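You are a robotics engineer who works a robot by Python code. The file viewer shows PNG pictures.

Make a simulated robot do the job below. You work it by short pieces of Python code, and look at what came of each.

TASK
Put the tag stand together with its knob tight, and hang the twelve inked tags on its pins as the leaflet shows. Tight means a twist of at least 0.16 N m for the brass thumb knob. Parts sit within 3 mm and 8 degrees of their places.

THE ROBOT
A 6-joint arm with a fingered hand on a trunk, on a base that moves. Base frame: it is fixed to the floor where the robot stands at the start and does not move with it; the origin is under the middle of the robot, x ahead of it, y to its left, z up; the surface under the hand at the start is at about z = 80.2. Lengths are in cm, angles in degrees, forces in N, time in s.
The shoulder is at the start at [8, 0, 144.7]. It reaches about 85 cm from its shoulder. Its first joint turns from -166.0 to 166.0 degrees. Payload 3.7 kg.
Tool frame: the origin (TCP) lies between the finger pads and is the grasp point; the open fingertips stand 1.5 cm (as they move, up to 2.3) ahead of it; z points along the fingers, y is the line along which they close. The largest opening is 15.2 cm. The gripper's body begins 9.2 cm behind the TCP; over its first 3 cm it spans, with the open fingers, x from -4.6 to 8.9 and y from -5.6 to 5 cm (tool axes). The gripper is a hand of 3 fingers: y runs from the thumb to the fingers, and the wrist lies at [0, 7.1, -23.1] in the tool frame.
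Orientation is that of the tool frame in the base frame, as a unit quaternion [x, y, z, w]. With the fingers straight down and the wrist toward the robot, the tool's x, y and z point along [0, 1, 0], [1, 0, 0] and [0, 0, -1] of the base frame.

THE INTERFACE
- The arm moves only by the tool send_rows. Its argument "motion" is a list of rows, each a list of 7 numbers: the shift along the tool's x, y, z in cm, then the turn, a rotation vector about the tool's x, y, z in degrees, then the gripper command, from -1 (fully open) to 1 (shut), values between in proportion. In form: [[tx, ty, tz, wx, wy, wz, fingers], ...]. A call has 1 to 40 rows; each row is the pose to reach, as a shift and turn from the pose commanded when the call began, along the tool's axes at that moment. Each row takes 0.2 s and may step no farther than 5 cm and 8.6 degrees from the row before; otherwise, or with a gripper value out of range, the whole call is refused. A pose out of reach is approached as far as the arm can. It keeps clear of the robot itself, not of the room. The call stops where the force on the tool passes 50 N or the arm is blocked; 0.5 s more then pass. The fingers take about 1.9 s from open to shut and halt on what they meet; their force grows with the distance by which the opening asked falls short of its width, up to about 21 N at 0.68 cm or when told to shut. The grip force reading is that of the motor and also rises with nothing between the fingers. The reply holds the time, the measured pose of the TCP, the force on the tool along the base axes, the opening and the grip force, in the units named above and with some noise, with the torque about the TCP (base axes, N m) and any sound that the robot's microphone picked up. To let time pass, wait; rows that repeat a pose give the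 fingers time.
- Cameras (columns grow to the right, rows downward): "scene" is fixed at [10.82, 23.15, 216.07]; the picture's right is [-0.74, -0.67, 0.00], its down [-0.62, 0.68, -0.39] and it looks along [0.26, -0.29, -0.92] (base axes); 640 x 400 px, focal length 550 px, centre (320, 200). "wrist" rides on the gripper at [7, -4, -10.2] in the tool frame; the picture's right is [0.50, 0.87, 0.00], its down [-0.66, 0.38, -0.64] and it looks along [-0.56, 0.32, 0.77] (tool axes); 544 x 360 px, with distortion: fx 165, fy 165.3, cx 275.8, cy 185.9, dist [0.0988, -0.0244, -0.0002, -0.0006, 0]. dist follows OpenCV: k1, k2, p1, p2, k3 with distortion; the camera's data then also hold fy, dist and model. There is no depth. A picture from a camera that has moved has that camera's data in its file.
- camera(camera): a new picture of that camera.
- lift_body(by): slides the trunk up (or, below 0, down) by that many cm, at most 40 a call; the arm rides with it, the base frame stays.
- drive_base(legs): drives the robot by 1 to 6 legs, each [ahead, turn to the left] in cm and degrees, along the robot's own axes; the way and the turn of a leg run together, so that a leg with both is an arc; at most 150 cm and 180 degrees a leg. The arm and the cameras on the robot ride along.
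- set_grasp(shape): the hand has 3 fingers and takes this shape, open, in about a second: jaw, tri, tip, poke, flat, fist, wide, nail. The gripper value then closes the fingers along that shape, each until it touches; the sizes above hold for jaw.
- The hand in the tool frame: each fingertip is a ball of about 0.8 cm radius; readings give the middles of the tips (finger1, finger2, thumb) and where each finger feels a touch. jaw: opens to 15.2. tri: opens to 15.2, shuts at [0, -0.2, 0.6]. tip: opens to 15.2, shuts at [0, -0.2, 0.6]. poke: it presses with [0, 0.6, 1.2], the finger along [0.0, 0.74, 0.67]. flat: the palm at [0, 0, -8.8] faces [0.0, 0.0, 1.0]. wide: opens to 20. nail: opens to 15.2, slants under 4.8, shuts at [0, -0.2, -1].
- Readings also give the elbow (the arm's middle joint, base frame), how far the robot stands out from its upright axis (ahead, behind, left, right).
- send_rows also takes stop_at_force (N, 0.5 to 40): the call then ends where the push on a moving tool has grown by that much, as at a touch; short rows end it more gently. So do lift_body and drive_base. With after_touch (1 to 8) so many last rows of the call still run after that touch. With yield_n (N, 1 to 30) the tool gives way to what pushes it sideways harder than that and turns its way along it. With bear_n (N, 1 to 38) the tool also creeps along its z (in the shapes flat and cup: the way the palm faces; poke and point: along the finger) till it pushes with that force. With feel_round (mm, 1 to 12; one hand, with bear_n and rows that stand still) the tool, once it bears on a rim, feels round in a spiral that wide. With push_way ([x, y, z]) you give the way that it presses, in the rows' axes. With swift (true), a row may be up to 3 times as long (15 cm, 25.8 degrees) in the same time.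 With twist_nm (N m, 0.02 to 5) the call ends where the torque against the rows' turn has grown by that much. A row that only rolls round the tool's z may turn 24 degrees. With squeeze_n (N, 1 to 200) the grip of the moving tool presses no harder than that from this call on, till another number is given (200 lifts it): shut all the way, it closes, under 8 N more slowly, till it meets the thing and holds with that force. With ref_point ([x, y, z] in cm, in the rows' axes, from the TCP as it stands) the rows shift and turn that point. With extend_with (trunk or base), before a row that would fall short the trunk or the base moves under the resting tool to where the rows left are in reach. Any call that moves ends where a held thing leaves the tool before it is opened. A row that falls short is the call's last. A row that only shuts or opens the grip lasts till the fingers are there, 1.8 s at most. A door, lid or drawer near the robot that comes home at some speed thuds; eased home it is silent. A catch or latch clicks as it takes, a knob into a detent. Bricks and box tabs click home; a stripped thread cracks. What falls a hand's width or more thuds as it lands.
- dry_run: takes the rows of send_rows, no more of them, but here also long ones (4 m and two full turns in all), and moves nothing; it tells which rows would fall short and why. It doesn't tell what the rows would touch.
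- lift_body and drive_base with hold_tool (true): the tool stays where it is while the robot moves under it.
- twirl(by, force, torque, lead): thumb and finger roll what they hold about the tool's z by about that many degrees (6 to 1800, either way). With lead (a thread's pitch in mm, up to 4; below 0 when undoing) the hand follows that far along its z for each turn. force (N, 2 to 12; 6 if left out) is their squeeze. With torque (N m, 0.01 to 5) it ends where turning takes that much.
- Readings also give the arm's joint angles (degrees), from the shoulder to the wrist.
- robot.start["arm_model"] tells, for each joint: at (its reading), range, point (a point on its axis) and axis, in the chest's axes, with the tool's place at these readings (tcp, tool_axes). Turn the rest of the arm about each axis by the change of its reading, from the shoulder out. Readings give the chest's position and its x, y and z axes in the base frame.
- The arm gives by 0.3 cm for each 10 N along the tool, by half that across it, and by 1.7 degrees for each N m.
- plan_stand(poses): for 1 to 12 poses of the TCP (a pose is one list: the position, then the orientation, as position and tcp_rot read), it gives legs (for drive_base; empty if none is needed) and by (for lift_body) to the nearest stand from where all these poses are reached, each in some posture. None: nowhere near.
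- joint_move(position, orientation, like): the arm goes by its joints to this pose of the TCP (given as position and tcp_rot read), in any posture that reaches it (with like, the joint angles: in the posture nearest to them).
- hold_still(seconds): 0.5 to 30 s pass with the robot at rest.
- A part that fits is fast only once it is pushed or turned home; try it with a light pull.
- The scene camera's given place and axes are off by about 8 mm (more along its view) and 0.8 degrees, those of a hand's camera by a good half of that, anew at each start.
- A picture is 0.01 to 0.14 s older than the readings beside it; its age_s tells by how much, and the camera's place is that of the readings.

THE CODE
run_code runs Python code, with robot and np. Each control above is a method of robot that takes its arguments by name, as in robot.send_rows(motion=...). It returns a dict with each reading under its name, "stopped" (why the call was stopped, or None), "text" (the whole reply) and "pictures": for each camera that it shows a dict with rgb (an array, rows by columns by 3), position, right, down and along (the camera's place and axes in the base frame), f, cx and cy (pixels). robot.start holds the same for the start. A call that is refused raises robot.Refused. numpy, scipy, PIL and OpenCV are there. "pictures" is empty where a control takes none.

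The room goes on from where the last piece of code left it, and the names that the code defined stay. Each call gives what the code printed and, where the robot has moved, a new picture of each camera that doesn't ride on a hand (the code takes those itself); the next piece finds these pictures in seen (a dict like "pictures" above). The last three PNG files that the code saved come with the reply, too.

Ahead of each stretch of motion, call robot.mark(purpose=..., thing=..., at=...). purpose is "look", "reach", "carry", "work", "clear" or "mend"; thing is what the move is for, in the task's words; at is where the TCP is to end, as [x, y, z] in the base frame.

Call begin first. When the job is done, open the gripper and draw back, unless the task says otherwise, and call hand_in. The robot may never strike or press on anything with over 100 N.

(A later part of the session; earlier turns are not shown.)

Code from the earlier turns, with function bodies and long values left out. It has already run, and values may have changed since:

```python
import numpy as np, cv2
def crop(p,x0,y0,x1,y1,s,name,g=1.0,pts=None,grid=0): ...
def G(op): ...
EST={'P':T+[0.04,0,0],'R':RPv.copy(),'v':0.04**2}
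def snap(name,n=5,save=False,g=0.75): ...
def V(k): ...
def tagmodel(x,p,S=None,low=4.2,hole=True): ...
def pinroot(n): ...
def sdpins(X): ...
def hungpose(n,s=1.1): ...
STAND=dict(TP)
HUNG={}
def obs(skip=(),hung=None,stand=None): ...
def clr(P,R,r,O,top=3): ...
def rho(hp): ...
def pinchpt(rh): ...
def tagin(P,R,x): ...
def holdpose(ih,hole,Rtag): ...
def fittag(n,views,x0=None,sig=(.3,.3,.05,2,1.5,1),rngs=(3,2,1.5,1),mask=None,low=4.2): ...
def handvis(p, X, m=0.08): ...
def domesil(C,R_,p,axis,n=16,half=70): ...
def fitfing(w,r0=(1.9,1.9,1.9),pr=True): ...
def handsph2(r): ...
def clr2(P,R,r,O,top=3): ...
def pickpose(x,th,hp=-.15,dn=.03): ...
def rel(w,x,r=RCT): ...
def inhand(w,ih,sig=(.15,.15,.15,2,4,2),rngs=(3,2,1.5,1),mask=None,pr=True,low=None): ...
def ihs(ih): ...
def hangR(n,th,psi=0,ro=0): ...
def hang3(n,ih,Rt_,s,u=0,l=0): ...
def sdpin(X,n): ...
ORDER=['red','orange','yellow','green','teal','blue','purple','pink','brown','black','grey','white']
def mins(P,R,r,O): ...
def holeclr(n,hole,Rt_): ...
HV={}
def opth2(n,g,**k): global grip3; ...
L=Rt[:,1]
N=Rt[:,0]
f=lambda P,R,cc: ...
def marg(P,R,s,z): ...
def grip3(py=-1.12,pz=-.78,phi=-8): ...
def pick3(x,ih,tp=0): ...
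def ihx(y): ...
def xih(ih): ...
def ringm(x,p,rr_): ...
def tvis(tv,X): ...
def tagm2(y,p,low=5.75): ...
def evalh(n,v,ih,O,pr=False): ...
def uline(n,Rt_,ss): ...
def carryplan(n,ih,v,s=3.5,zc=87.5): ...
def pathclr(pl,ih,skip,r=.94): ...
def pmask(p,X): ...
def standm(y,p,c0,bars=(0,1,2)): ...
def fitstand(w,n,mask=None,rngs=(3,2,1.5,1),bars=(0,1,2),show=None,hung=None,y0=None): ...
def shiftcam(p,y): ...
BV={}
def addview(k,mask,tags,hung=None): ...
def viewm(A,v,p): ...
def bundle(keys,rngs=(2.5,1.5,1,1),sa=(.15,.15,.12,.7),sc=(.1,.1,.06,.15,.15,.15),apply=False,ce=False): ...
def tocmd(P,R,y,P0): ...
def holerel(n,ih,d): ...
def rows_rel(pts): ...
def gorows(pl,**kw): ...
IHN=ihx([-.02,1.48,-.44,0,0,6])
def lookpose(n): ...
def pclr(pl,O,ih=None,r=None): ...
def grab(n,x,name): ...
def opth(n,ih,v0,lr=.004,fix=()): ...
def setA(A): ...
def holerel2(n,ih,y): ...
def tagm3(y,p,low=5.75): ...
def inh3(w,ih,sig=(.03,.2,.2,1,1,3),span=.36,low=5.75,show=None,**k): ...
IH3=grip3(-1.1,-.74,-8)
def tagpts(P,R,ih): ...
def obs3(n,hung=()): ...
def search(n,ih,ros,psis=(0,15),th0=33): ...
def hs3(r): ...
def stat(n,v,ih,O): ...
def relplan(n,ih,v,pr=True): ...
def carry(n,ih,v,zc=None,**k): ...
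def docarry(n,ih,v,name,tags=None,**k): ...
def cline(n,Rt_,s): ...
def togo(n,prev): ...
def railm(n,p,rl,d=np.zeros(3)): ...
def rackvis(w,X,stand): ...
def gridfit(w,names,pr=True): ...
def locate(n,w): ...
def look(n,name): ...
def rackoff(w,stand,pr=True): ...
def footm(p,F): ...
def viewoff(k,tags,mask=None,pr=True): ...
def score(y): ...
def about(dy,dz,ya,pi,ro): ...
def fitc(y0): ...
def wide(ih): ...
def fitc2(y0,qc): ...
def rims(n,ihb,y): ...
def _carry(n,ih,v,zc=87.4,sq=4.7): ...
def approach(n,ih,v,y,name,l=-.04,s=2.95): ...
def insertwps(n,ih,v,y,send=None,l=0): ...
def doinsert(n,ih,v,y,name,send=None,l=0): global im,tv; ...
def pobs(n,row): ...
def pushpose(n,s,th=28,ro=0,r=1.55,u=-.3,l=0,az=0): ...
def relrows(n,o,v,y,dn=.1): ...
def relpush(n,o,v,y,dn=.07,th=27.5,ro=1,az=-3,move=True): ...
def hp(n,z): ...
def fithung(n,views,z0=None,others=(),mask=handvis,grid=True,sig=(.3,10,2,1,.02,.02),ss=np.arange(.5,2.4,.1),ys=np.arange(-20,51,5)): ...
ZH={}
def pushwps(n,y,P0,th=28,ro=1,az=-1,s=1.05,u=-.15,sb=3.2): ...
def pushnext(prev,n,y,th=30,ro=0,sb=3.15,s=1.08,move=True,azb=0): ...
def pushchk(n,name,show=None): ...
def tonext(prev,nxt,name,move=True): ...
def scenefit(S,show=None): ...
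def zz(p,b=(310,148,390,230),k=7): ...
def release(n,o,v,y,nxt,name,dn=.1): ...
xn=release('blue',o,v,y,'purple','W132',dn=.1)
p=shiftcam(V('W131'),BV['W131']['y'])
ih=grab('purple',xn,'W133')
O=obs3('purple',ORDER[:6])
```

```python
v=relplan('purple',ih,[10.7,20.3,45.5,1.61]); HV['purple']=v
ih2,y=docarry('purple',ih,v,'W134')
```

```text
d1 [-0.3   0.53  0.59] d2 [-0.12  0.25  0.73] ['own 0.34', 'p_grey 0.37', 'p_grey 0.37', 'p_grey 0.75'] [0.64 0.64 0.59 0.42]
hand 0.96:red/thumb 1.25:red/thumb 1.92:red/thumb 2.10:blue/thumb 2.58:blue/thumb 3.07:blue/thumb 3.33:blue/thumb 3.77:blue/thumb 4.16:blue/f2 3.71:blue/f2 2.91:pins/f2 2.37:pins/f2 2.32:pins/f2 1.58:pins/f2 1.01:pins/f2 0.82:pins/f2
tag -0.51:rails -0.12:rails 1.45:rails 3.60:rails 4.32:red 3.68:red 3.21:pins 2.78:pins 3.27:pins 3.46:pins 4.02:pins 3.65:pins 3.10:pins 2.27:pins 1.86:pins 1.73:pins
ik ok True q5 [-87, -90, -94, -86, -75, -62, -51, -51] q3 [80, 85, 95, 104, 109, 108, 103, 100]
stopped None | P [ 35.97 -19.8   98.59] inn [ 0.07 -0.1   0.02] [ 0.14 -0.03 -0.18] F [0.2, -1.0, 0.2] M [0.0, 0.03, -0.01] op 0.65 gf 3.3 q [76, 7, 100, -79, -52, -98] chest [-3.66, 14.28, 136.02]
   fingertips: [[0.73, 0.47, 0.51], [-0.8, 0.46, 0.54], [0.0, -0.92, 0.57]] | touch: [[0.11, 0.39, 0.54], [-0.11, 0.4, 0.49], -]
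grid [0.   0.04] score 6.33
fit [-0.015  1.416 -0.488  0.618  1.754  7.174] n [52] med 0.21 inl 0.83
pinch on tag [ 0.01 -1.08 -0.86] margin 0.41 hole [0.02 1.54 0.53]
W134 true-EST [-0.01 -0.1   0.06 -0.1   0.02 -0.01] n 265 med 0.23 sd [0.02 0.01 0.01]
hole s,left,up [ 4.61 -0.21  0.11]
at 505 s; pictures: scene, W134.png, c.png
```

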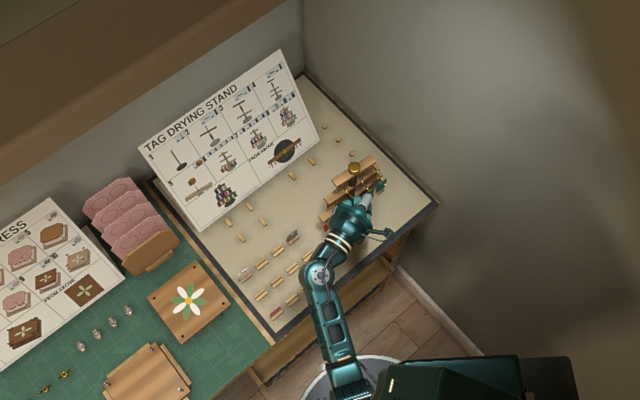

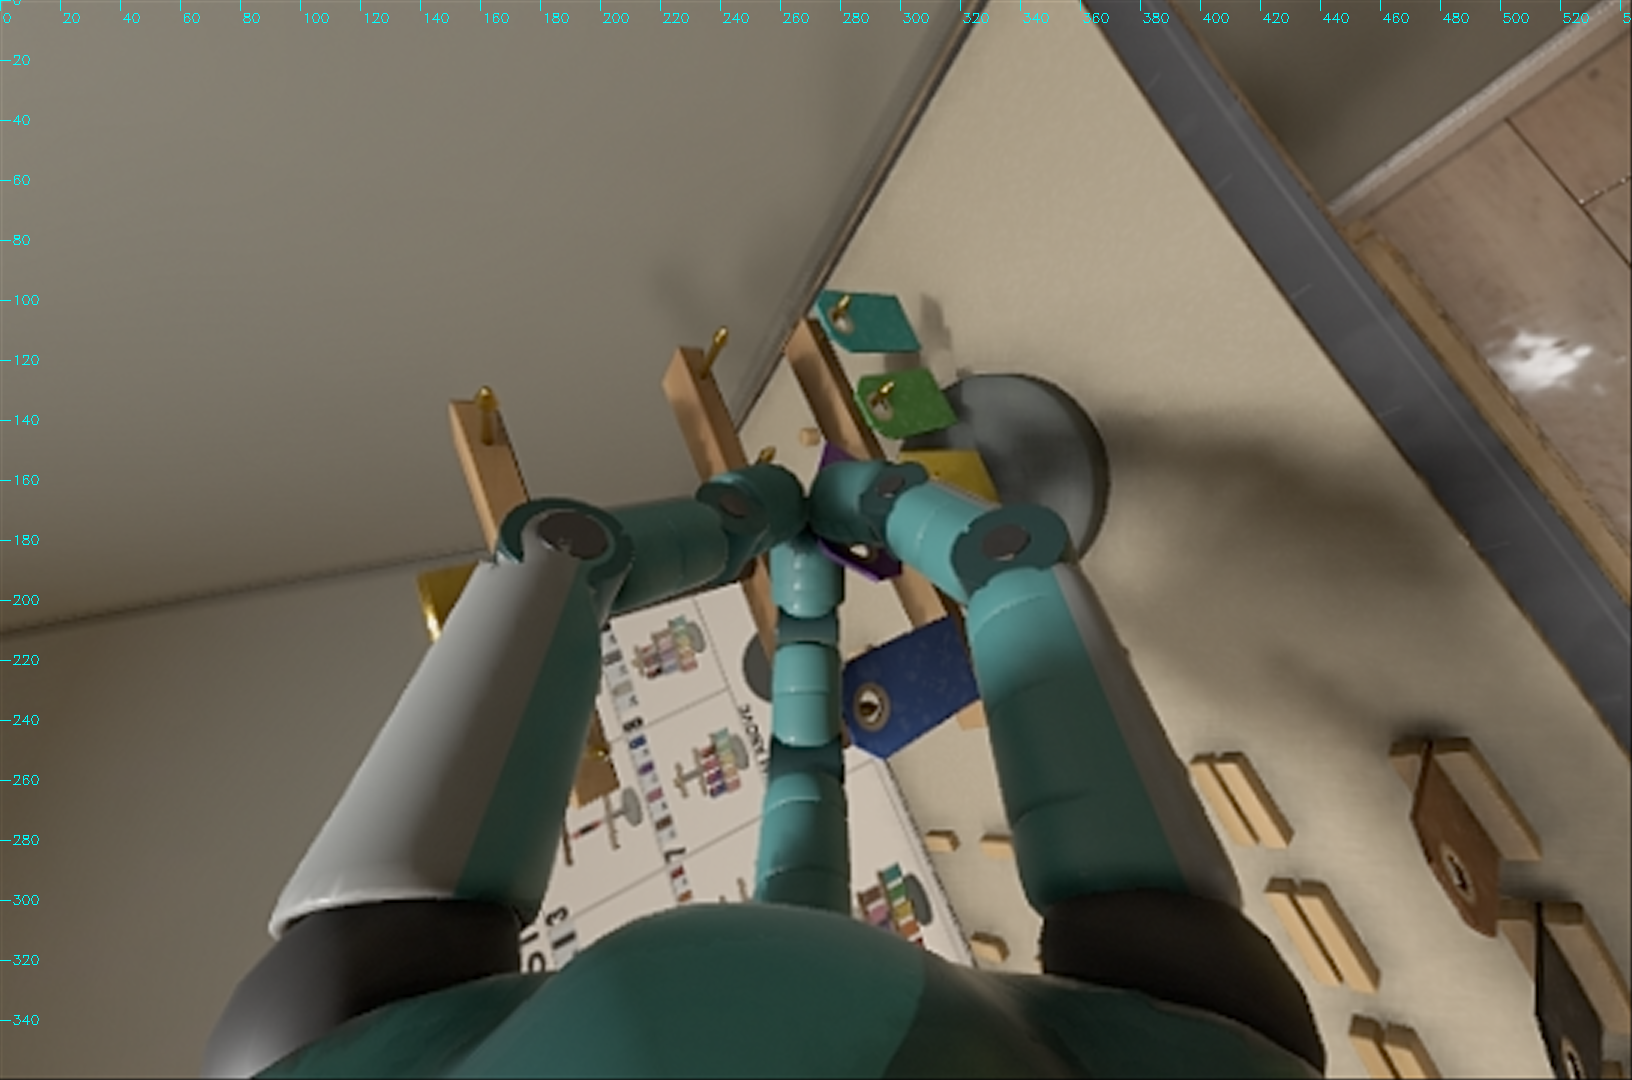

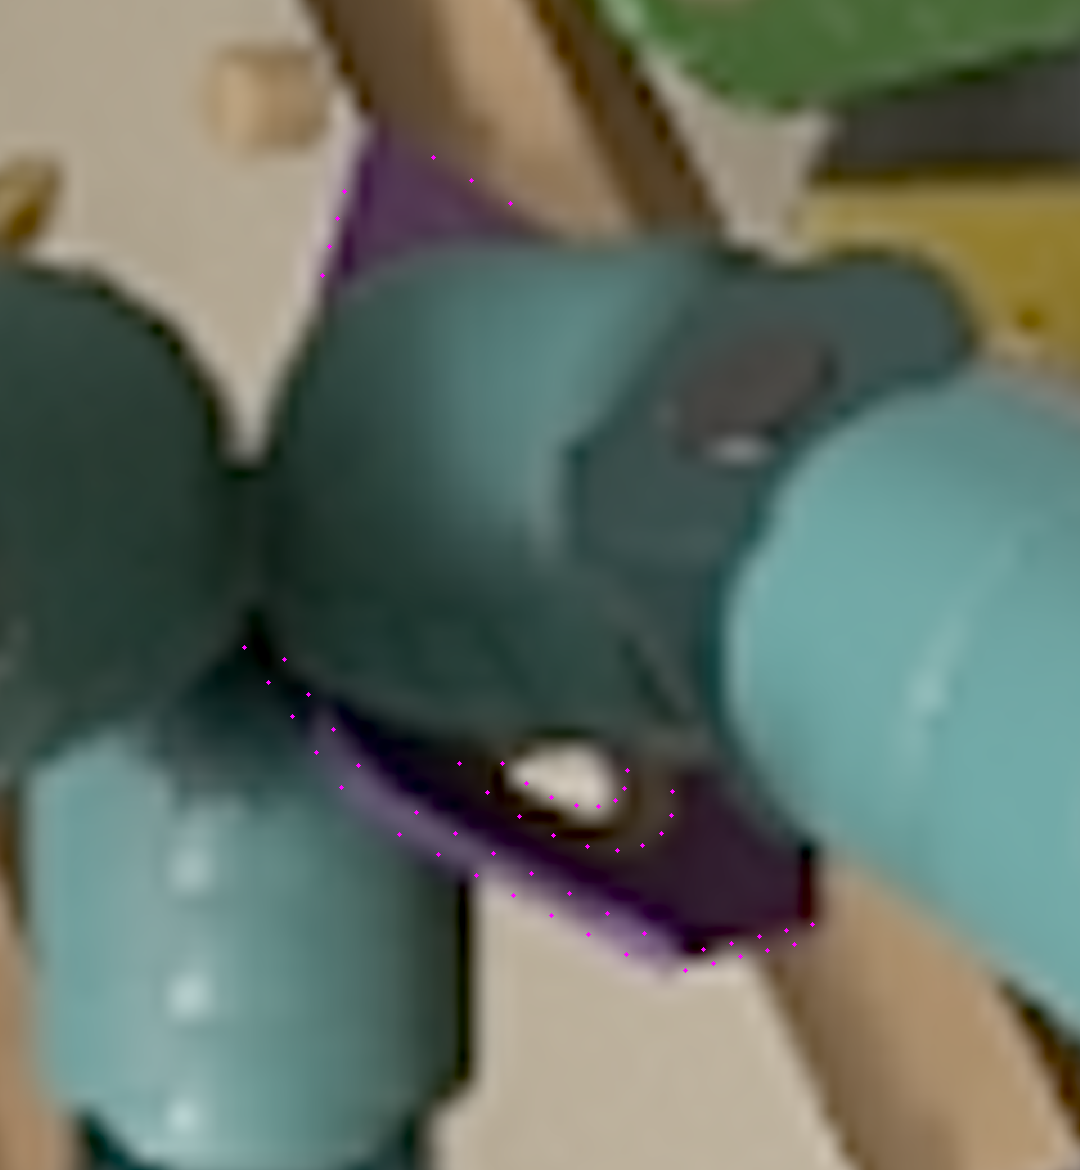

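```python
A,_=bundle(['W129','W130','W131','W134']); setA(A); y=viewoff('W134',list(STAND)); p=shiftcam(V('W134'),y)
print('blue',end=' '); z=fithung('blue',[p],z0=[1.8,4,0,0,0,0],others=[HUNG[k] for k in ORDER[:5]],sig=(.3,10,3,5,.15,.1),mask=pmask)
ih=ihx((xih(ih)+xih(ih2))/2); holerel2('purple',ih,y)
ih2,y=approach('purple',ih,v,y,'W135')
```

```text
[[ 41.36 -22.49 104.66 -14.14]
 [ 41.33 -22.47  97.49 -11.43]
 [ 41.34 -22.55  90.3   -8.47]] 
sd [[0.02 0.02 0.02 0.16]
 [0.02 0.02 0.02 0.14]
 [0.02 0.02 0.03 0.1 ]] cal [ 0.  0.  0. -0.  0.  0.]
W129 [ 0.01 -0.08  0.06 -0.05  0.11 -0.01] 461 0.19
W130 [ 0.11 -0.11 -0.   -0.1   0.1  -0.1 ] 483 0.2
W131 [ 0.07 -0.04 -0.   -0.17  0.07  0.07] 487 0.2
W134 [-0.01 -0.12  0.06 -0.09  0.06  0.01] 197 0.18
W134 true-EST [-0.02 -0.12  0.06 -0.09  0.03 -0.04] n 262 med 0.19 sd [0.02 0.01 0.01]
blue fit [ 1.599 -3.661  3.483 -0.506  0.04  -0.079] n [52] med 0.14 inl 0.87
hole s,left,up [ 4.57 -0.16  0.12]
stopped None | P [ 37.57 -20.1   98.4 ] inn [ 0.   -0.06 -0.07] [-0.08  0.06  0.02] F [0.3, 0.2, -0.1] M [0.01, -0.04, 0.0] op 0.65 gf 2.9 q [76, 9, 97, -81, -51, -96] chest [-3.67, 14.28, 136.02]
   fingertips: [[0.73, 0.47, 0.51], [-0.73, 0.39, 0.53], [0.0, -0.92, 0.57]] | touch: [[0.19, 0.44, 0.51], [-0.32, 0.47, 0.5], -]
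grid [0.   0.04] score 7.07
fit [-0.02   1.44  -0.463  0.454  1.26   6.917] n [51] med 0.21 inl 0.76
pinch on tag [-0.01 -1.1  -0.84] margin 0.38 hole [0.   1.56 0.56]
W135 true-EST [-0.02 -0.06  0.02 -0.13  0.04 -0.11] n 285 med 0.2 sd [0.01 0.01 0.01]
hole s,left,up [ 2.94 -0.1  -0.14]
want [-0.06 -0.03]
at 507 s; pictures: scene, c.png
```

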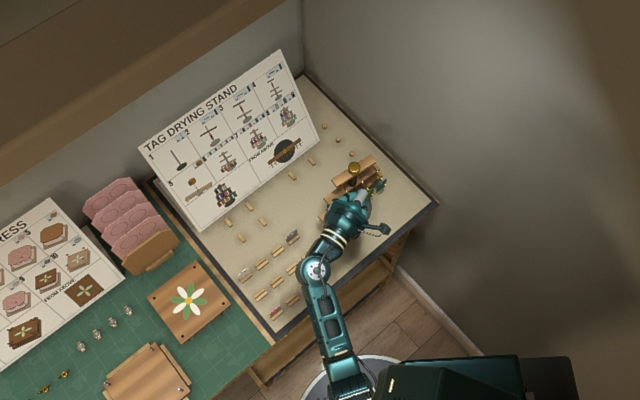

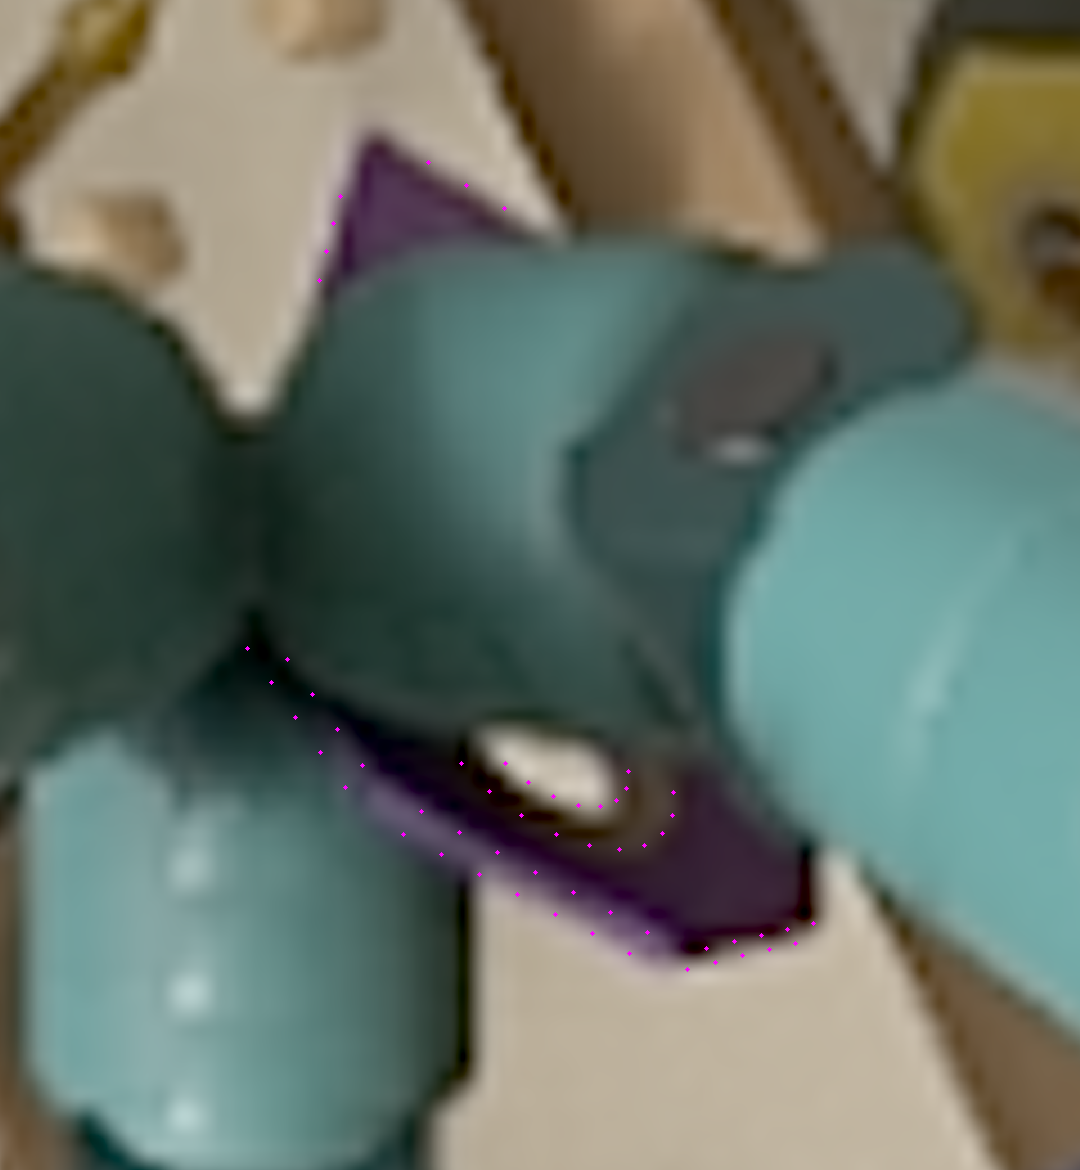

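```python
ih=ihx((xih(ih)+xih(ih2))/2)
o,y=doinsert('purple',ih,v,y,'W136',l=-.02)
```

```text
[[2.7, -0.06, -0.03], [2.12, -0.06, -0.03], [1.83, 0.06, 0.03], [1.61, 0.06, 0.03]] 0.19 0.17
stopped None | P [ 38.91 -20.17  98.52] inn [-0.01  0.18 -0.07] [-0.21  0.01 -0.11] F [0.0, 0.2, 0.3] M [-0.02, 0.03, -0.02] op 0.65 gf 2.4 q [74, 11, 94, -82, -52, -95] chest [-3.67, 14.29, 136.02]
   fingertips: [[0.73, 0.47, 0.51], [-0.73, 0.39, 0.53], [0.0, -0.92, 0.57]] | touch: [[0.25, 0.41, 0.5], [-0.15, 0.37, 0.55], -]
grid [0. 0.] score 6.52
fit [-0.017  1.437 -0.473  0.181  1.604  6.886] n [51] med 0.22 inl 0.84
pinch on tag [ 0.01 -1.1  -0.85] margin 0.39 hole [0.01 1.56 0.55]
W136 true-EST [-0.02  0.05 -0.02 -0.25 -0.06 -0.14] n 299 med 0.18 sd [0.01 0.01 0.  ]
hole s,left,up [ 1.65  0.2  -0.06]
tilt 22 clear 0.04 at s,l,u [ 1.43 -0.19 -0.04] rim s 1.41..1.89 nearest rim l,u [0.52 0.14] normal [0.92 0.33 0.19]
hole s,left,up [ 1.65  0.21 -0.05]
at 509 s; pictures: scene, W136.png, c.png
```

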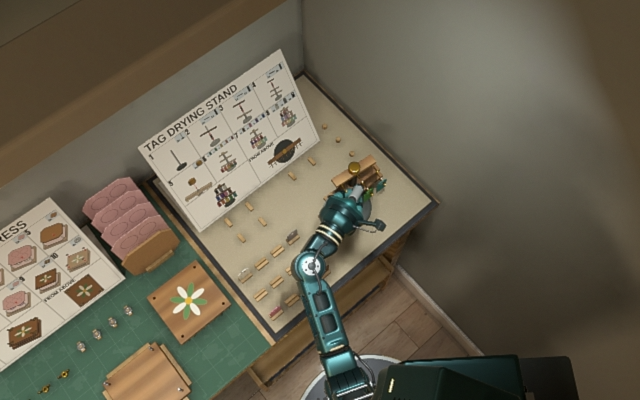

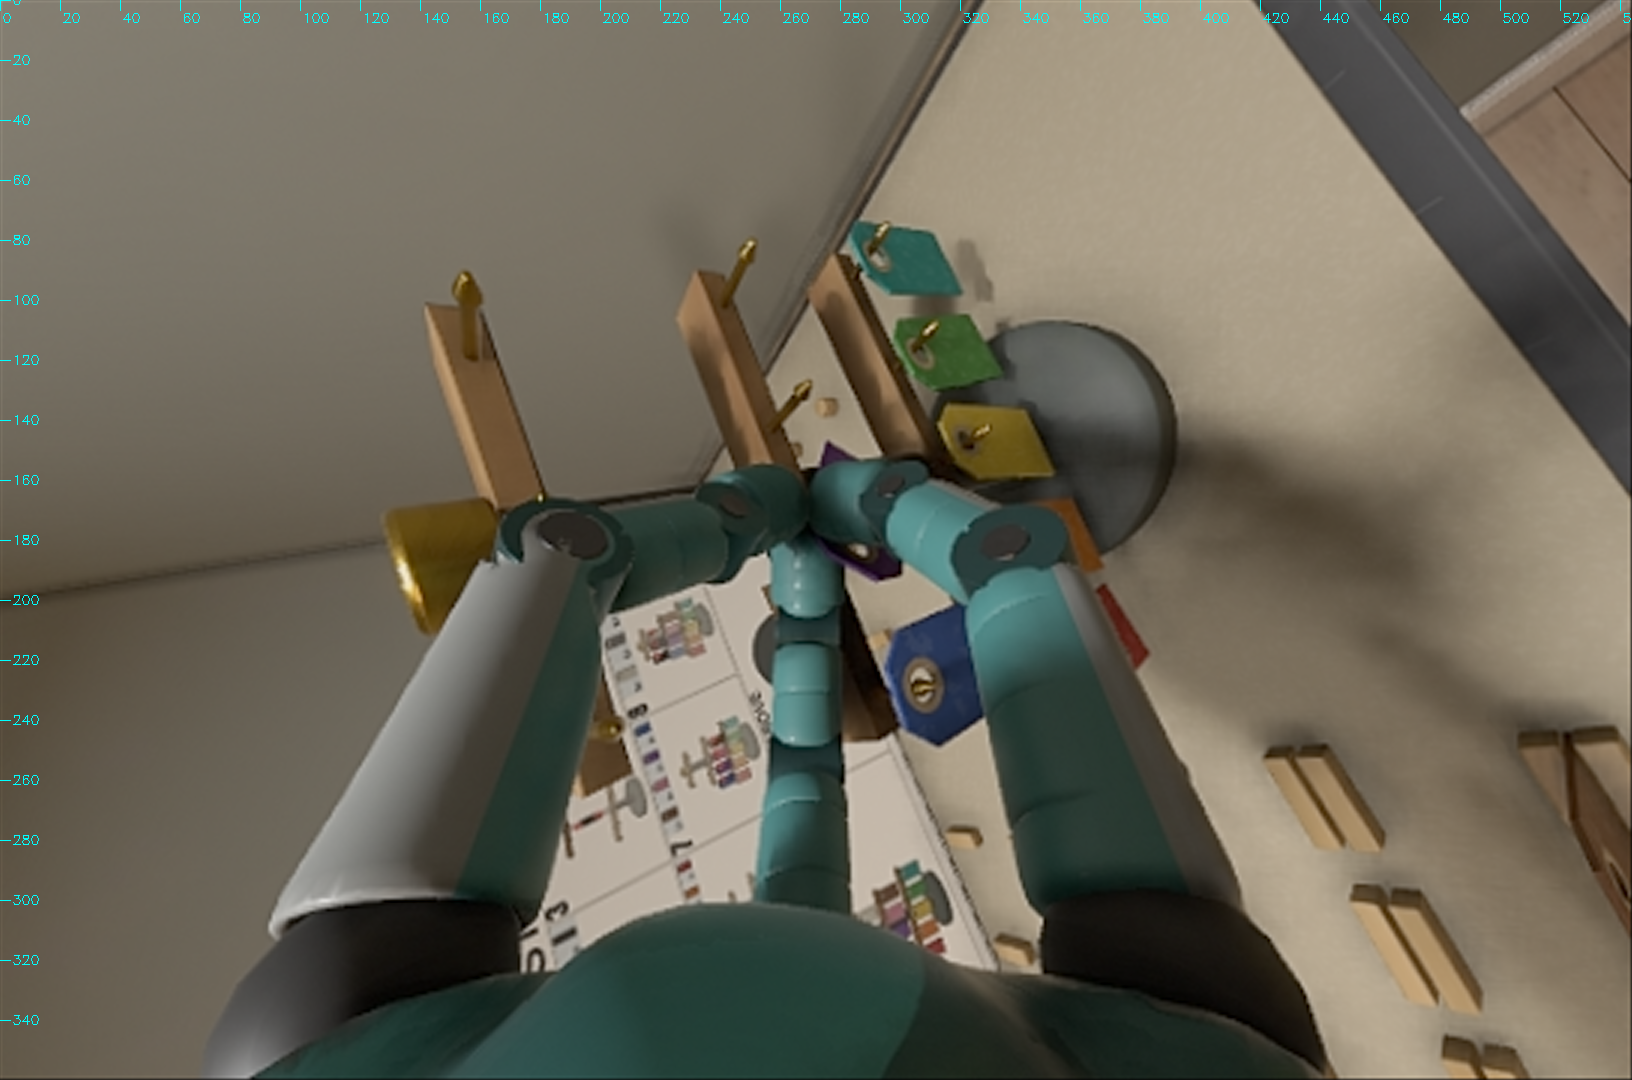

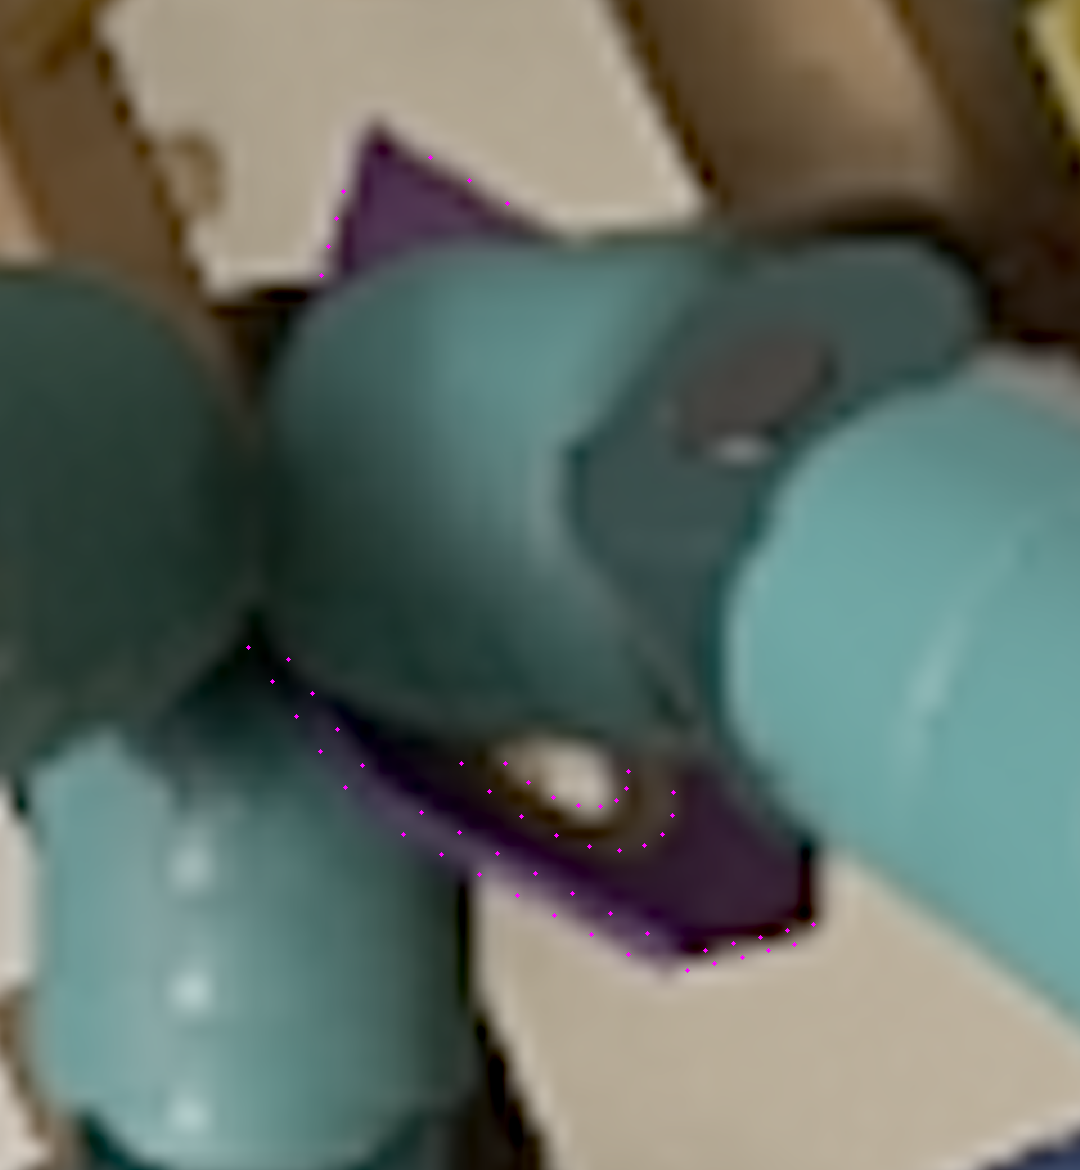

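```python
xn=release('purple',o,v,y,'pink','W137',dn=.04)
```

```text
release ['own 0.11', 'own 0.17', 'p_grey 0.37', 'p_grey 0.39', 'p_grey 0.40']
hand 0.49:pins/thumb 0.79:pins/thumb 1.03:purple/f2 1.40:blue/f2 1.28:pins/f2 2.62:blue/f2 4.64:blue/thumb 7.03:brown/f1 5.82:black/f1 5.02:black/f1 4.58:pink/f1 2.66:pink/f1 1.71:pink/f1 1.09:pink/f2 0.89:pink/f2
ik ok True q5 [-52, -52, -61, -77, -93, -108, -112, -110] q3 [98, 102, 106, 109, 110, 108, 104, 103]
stopped None | P [ 36.74 -19.08 100.11] inn [-0.08 -0.14 -0.01] [-0.34 -0.03 -0.04] F [-0.7, 0.8, -0.1] M [-0.01, -0.02, -0.01] op 1.02 gf 0.0 q [75, 8, 102, -78, -52, -101] chest [-3.7, 14.3, 136.02]
   fingertips: [[1.11, 0.71, 0.59], [-1.06, 0.69, 0.58], [0.07, -1.23, 0.57]]
stopped None | P [36.12  9.94 88.6 ] inn [-0.14 -0.01 -0.1 ] [ 0.33 -0.21  0.22] F [-0.4, -0.7, 0.3] M [0.0, -0.02, 0.03] op 1.49 gf 0.1 q [44, 10, 104, -52, -111, -103] chest [-3.65, 14.28, 136.02]
   fingertips: [[1.42, 0.82, 0.61], [-1.36, 0.87, 0.58], [0.01, -1.46, 0.64]]
rack true-EST [-0.16 -0.09  0.14  0.09 -0.14  0.17] n 427 med 0.21
by rack [36.56 11.13 86.71]
fit [36.542 11.126 86.709 -7.623 -0.029 -0.027] n [22] med 0.06 inl 1.0
at 515 s; pictures: scene, W137.png, s.png
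```

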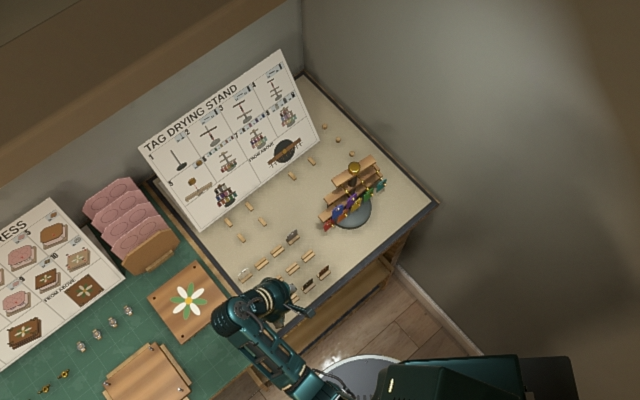

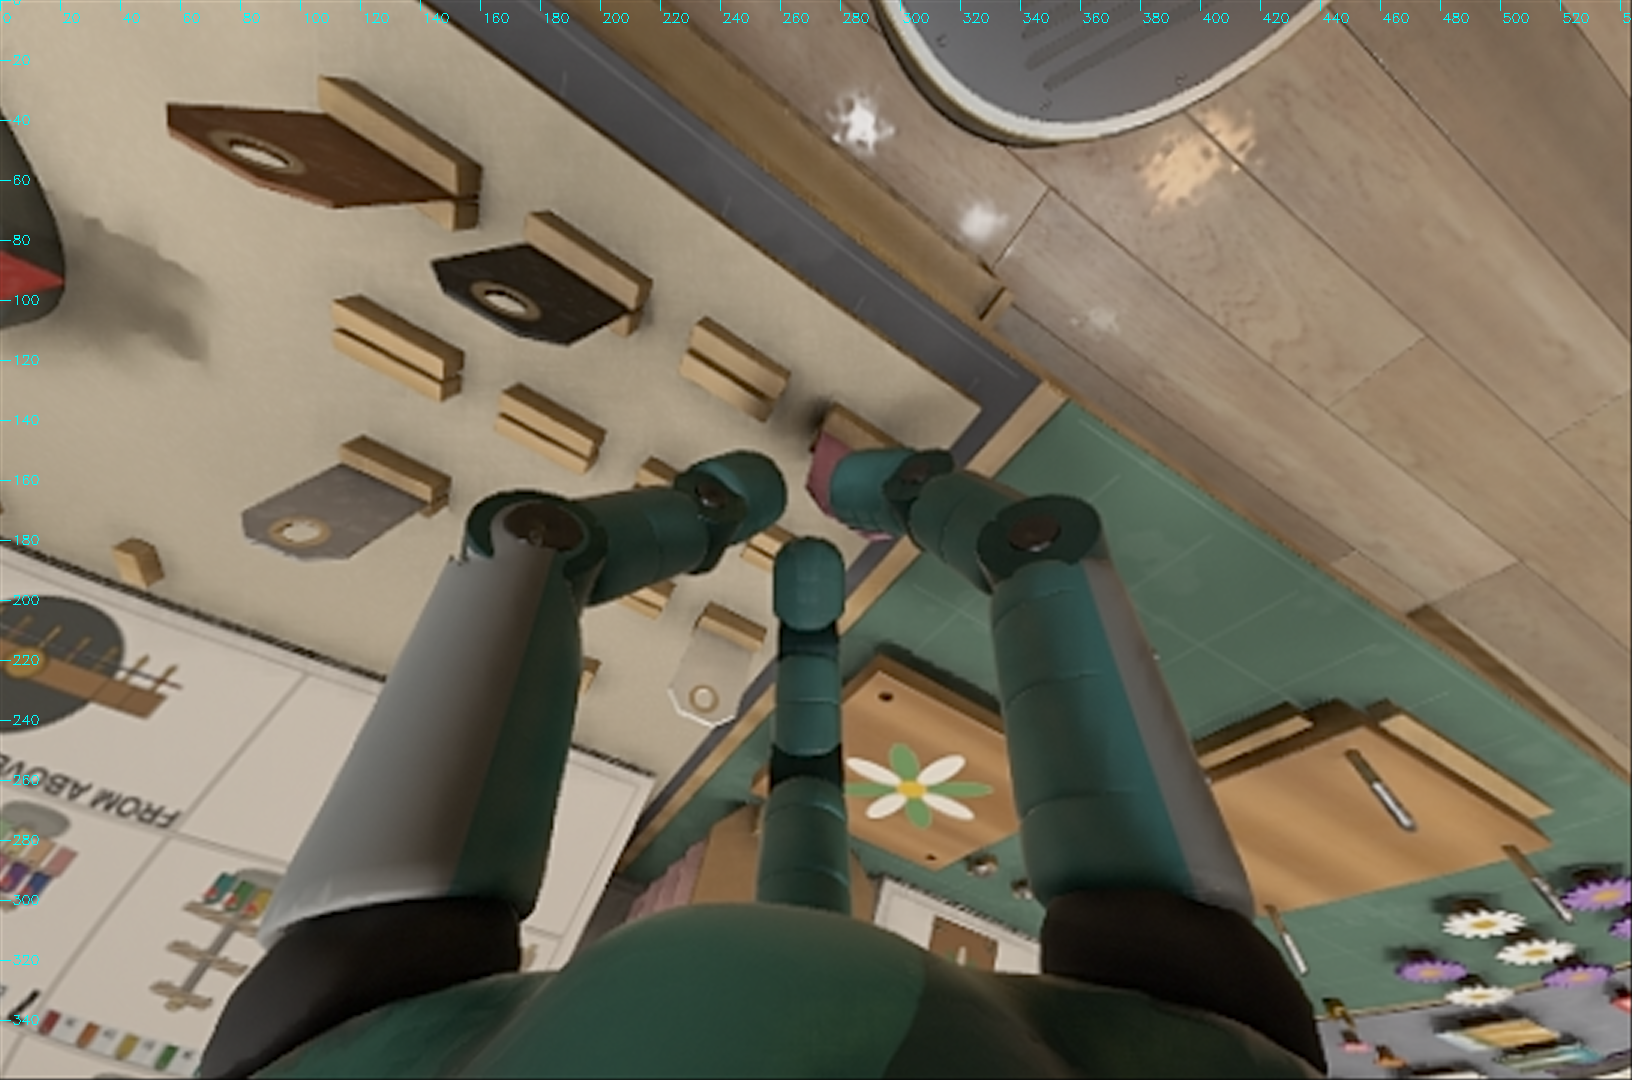

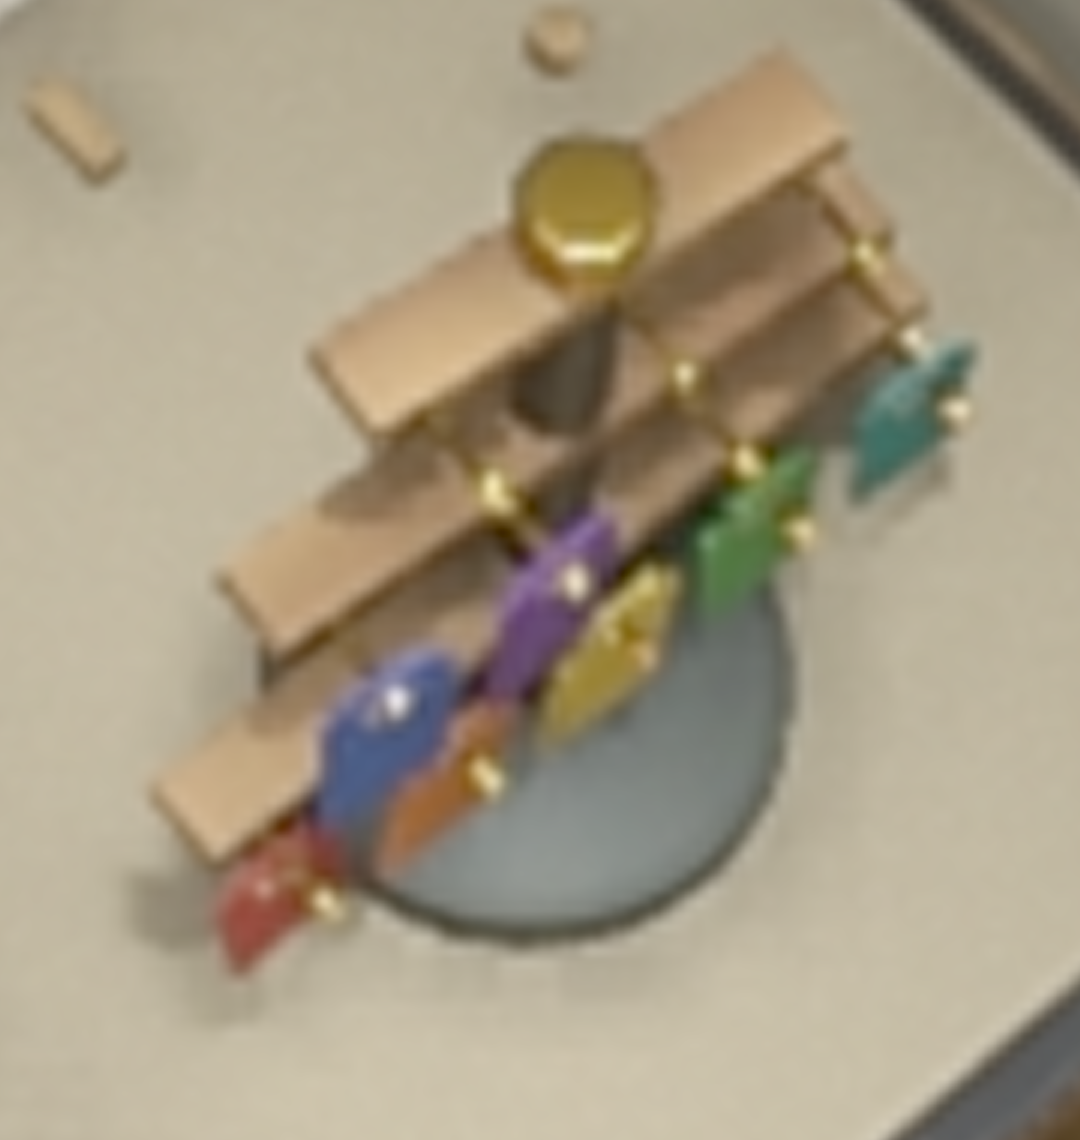

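```python
ih=grab('pink',xn,'W138')
SG=search('pink',ih,(-5,20,30,38,45,52),(0,20),22)
```

```text
room [(0.42, 'pink/f1'), (2.69, 'rails/f1'), (3.93, 'table/f1')] [(3.97, 'table/f1'), (4.27, 'black/thumb'), (8.02, 'white/f2')]
stopped None | P [36.43  9.68 86.57] inn [0.19 0.11 0.03] [ 0.02  0.26 -0.37] F [0.2, -0.3, -0.1] M [-0.01, 0.03, 0.01] op 0.64 gf 2.7 q [45, 10, 99, -51, -108, -99] chest [-3.66, 14.29, 136.02]
   mean force: [0.01, -0.18, 0.05] | fingertips: [[0.74, 0.59, 0.55], [-0.78, 0.39, 0.54], [0.01, -0.98, 0.46]] | touch: [[0.12, 0.42, 0.56], [-0.15, 0.39, 0.5], [-0.07, -0.19, 0.6]]
grid [-0.24 -0.  ] score 4.45
fit [-0.023  1.229 -0.409 -0.43  -0.202  6.674] n [49] med 0.19 inl 0.76
pinch on tag [-0.02 -0.88 -0.81] margin 0.52 hole [-0.03  1.35  0.61]
pink [35.22 23.6  -5.    1.7 ] tilt 42 [('own', -0.13), ('head', -0.1), ('T_stand', -0.09), ('p_grey', -0.09), ('stand', 0.05)] [[107, 31, 83, 15, -64, -151]]
pink [41.65 22.46 20.    1.56] tilt 46 [('own', 0.0), ('head', 0.01), ('T_stand', 0.03), ('p_grey', 0.04), ('hole', 0.08)] [[100, 15, 98, -11, -41, -126]]
pink [31.48 36.09 30.    1.47] tilt 46 [('own', 0.06), ('hole', 0.08), ('head', 0.1), ('T_stand', 0.12), ('stand', 0.15)] [[100, 14, 98, -5, -34, -143]]
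pink [28.06 37.49 38.    1.5 ] tilt 46 [('own', 0.05), ('head', 0.07), ('hole', 0.09), ('T_stand', 0.11), ('p_white', 0.15)] [[97, 10, 99, -22, -25, -132]]
pink [22.67 35.74 45.    1.56] tilt 42 [('own', 0.03), ('head', 0.04), ('T_stand', 0.08), ('p_white', 0.1), ('hole', 0.11)] [[92, 9, 97, -55, -23, -105]]
pink [17.08 34.96 52.    1.61] tilt 38 [('head', 0.01), ('T_stand', 0.02), ('own', 0.03), ('stand', 0.04), ('hole', 0.13)] [[88, 8, 93, -87, -25, -81]]
at 517 s; pictures: scene, c.png
```

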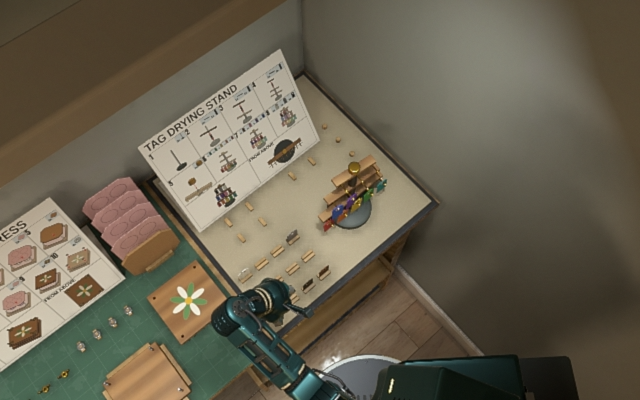

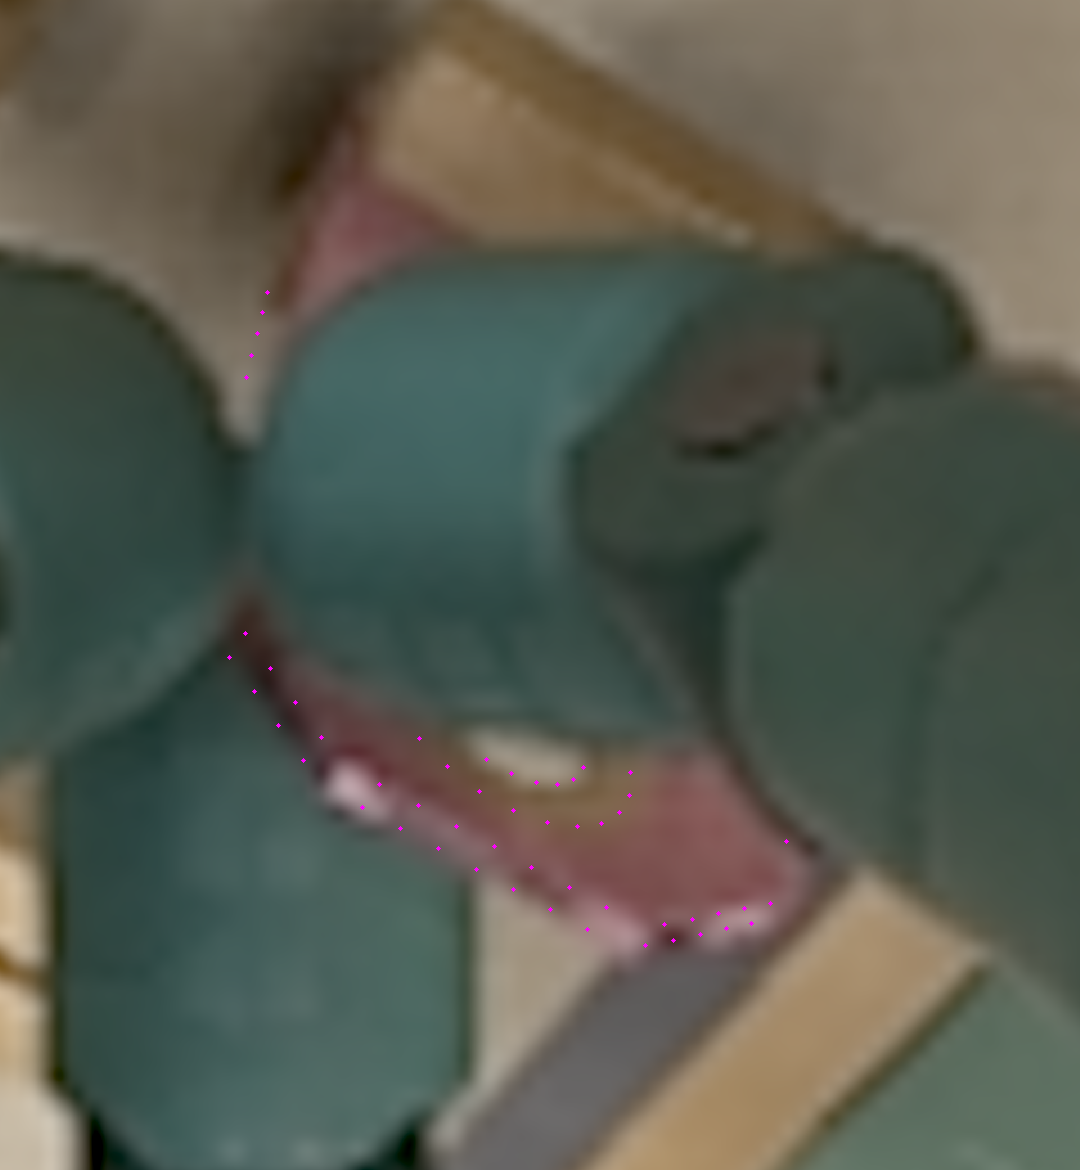

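```python
P0,R0=EST['P'].copy(),EST['R'].copy(); Pn=P0-L*.22+[0,0,.0]
robot.mark(purpose='mend',thing='pink tag',at=[float(t) for t in Pn])
r=gorows([(P0,R0,G(.85)),(Pn,R0,G(.85)),(Pn,R0,G(.7)),(Pn,R0,G(.4)),(Pn,R0,G(.4)),(Pn,R0,G(.4))],squeeze_n=3.0)
w=snap('W139',5); ih=inh3(w,IHN,low=4.3,show='c.png')
```

```text
stopped None | P [36.4   9.46 86.65] inn [ 0.01 -0.    0.22] [-0.05  0.11 -0.16] F [-0.3, 0.3, -0.6] M [0.0, -0.01, -0.01] op 0.69 gf 3.2 q [45, 10, 99, -51, -108, -100] chest [-3.66, 14.28, 136.02]
   mean force: [-0.04, -0.16, 0.41] | fingertips: [[0.77, 0.43, 0.56], [-0.78, 0.39, 0.54], [0.01, -0.98, 0.46]] | touch: [[0.13, 0.47, 0.44], [-0.11, 0.36, 0.45], [0.0, -0.17, 0.51]]
grid [-0.2  -0.04] score 4.46
fit [-0.021  1.227 -0.481  0.195 -0.228  8.889] n [49] med 0.17 inl 0.8
pinch on tag [-0.03 -0.92 -0.85] margin 0.52 hole [-0.02  1.39  0.54]
at 519 s; pictures: scene, c.png
```

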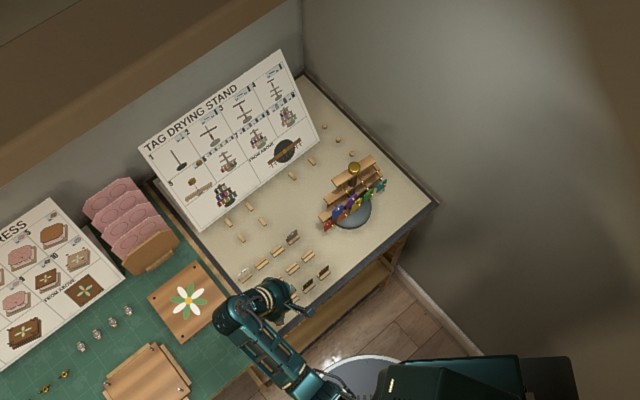

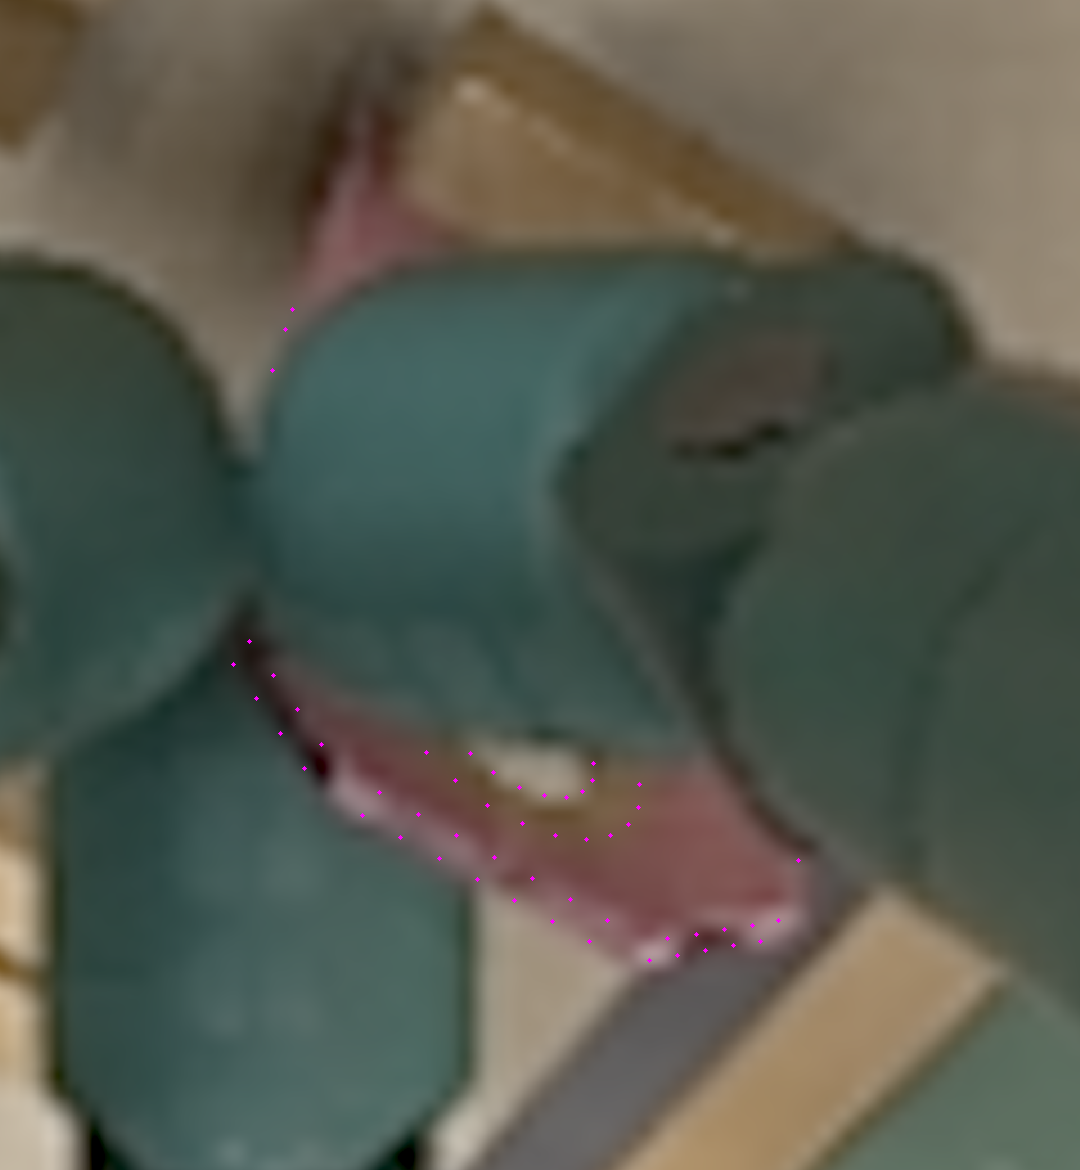

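```python
P0,R0=EST['P'].copy(),EST['R'].copy()
r=gorows([(P0,R0,G(1.15)),(P0,R0,G(1.15))])
w=snap('W140',5); xn2=locate('pink',w); Pp,Rp=pick3(xn2,IH3,1); print('pick - here',np.round(np.c_[N,L,[0,0,1]].T@(Pp-EST['P']),2))
xn3=fittag('pink',[w],x0=xn2,mask=handvis,sig=(.1,.2,.05,.5,1,3),rngs=(2,1.5,1,1)); Pp,Rp=pick3(xn3,IH3,1); print('pick - here',np.round(np.c_[N,L,[0,0,1]].T@(Pp-EST['P']),2))
crop(w,255,140,315,205,18,'c.png',g=.6,pts=tagmodel(xn3,w)[0]); print(xih(IH3),xih(IHN))
```

```text
stopped None | P [36.4   9.46 86.69] inn [0.01 0.   0.14] [-0.03  0.07 -0.1 ] F [-0.8, 0.2, -0.7] M [0.0, -0.01, -0.01] op 1.06 gf 0.1 q [45, 10, 99, -51, -108, -100] chest [-3.66, 14.29, 136.02]
   mean force: [-0.03, 0.14, 0.19] | fingertips: [[1.23, 0.75, 0.62], [-1.2, 0.65, 0.54], [0.0, -1.37, 0.59]]
rack true-EST [-0.12 -0.07  0.08  0.01 -0.14  0.14] n 424 med 0.22
by rack [36.52 11.11 86.77]
fit [36.524 11.113 86.771 -7.348  0.111  0.455] n [25] med 0.23 inl 0.76
pick - here [-0.1   0.14 -0.09]
fit [36.515 11.067 86.76  -7.059  0.092  1.644] n [22] med 0.13 inl 0.86
pick - here [-0.1   0.09 -0.13]
[ 0.          1.48630678 -0.36588878  0.          0.          8.        ] [-0.02  1.48 -0.44  0.    0.    6.  ]
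at 520 s; pictures: scene, c.png
```

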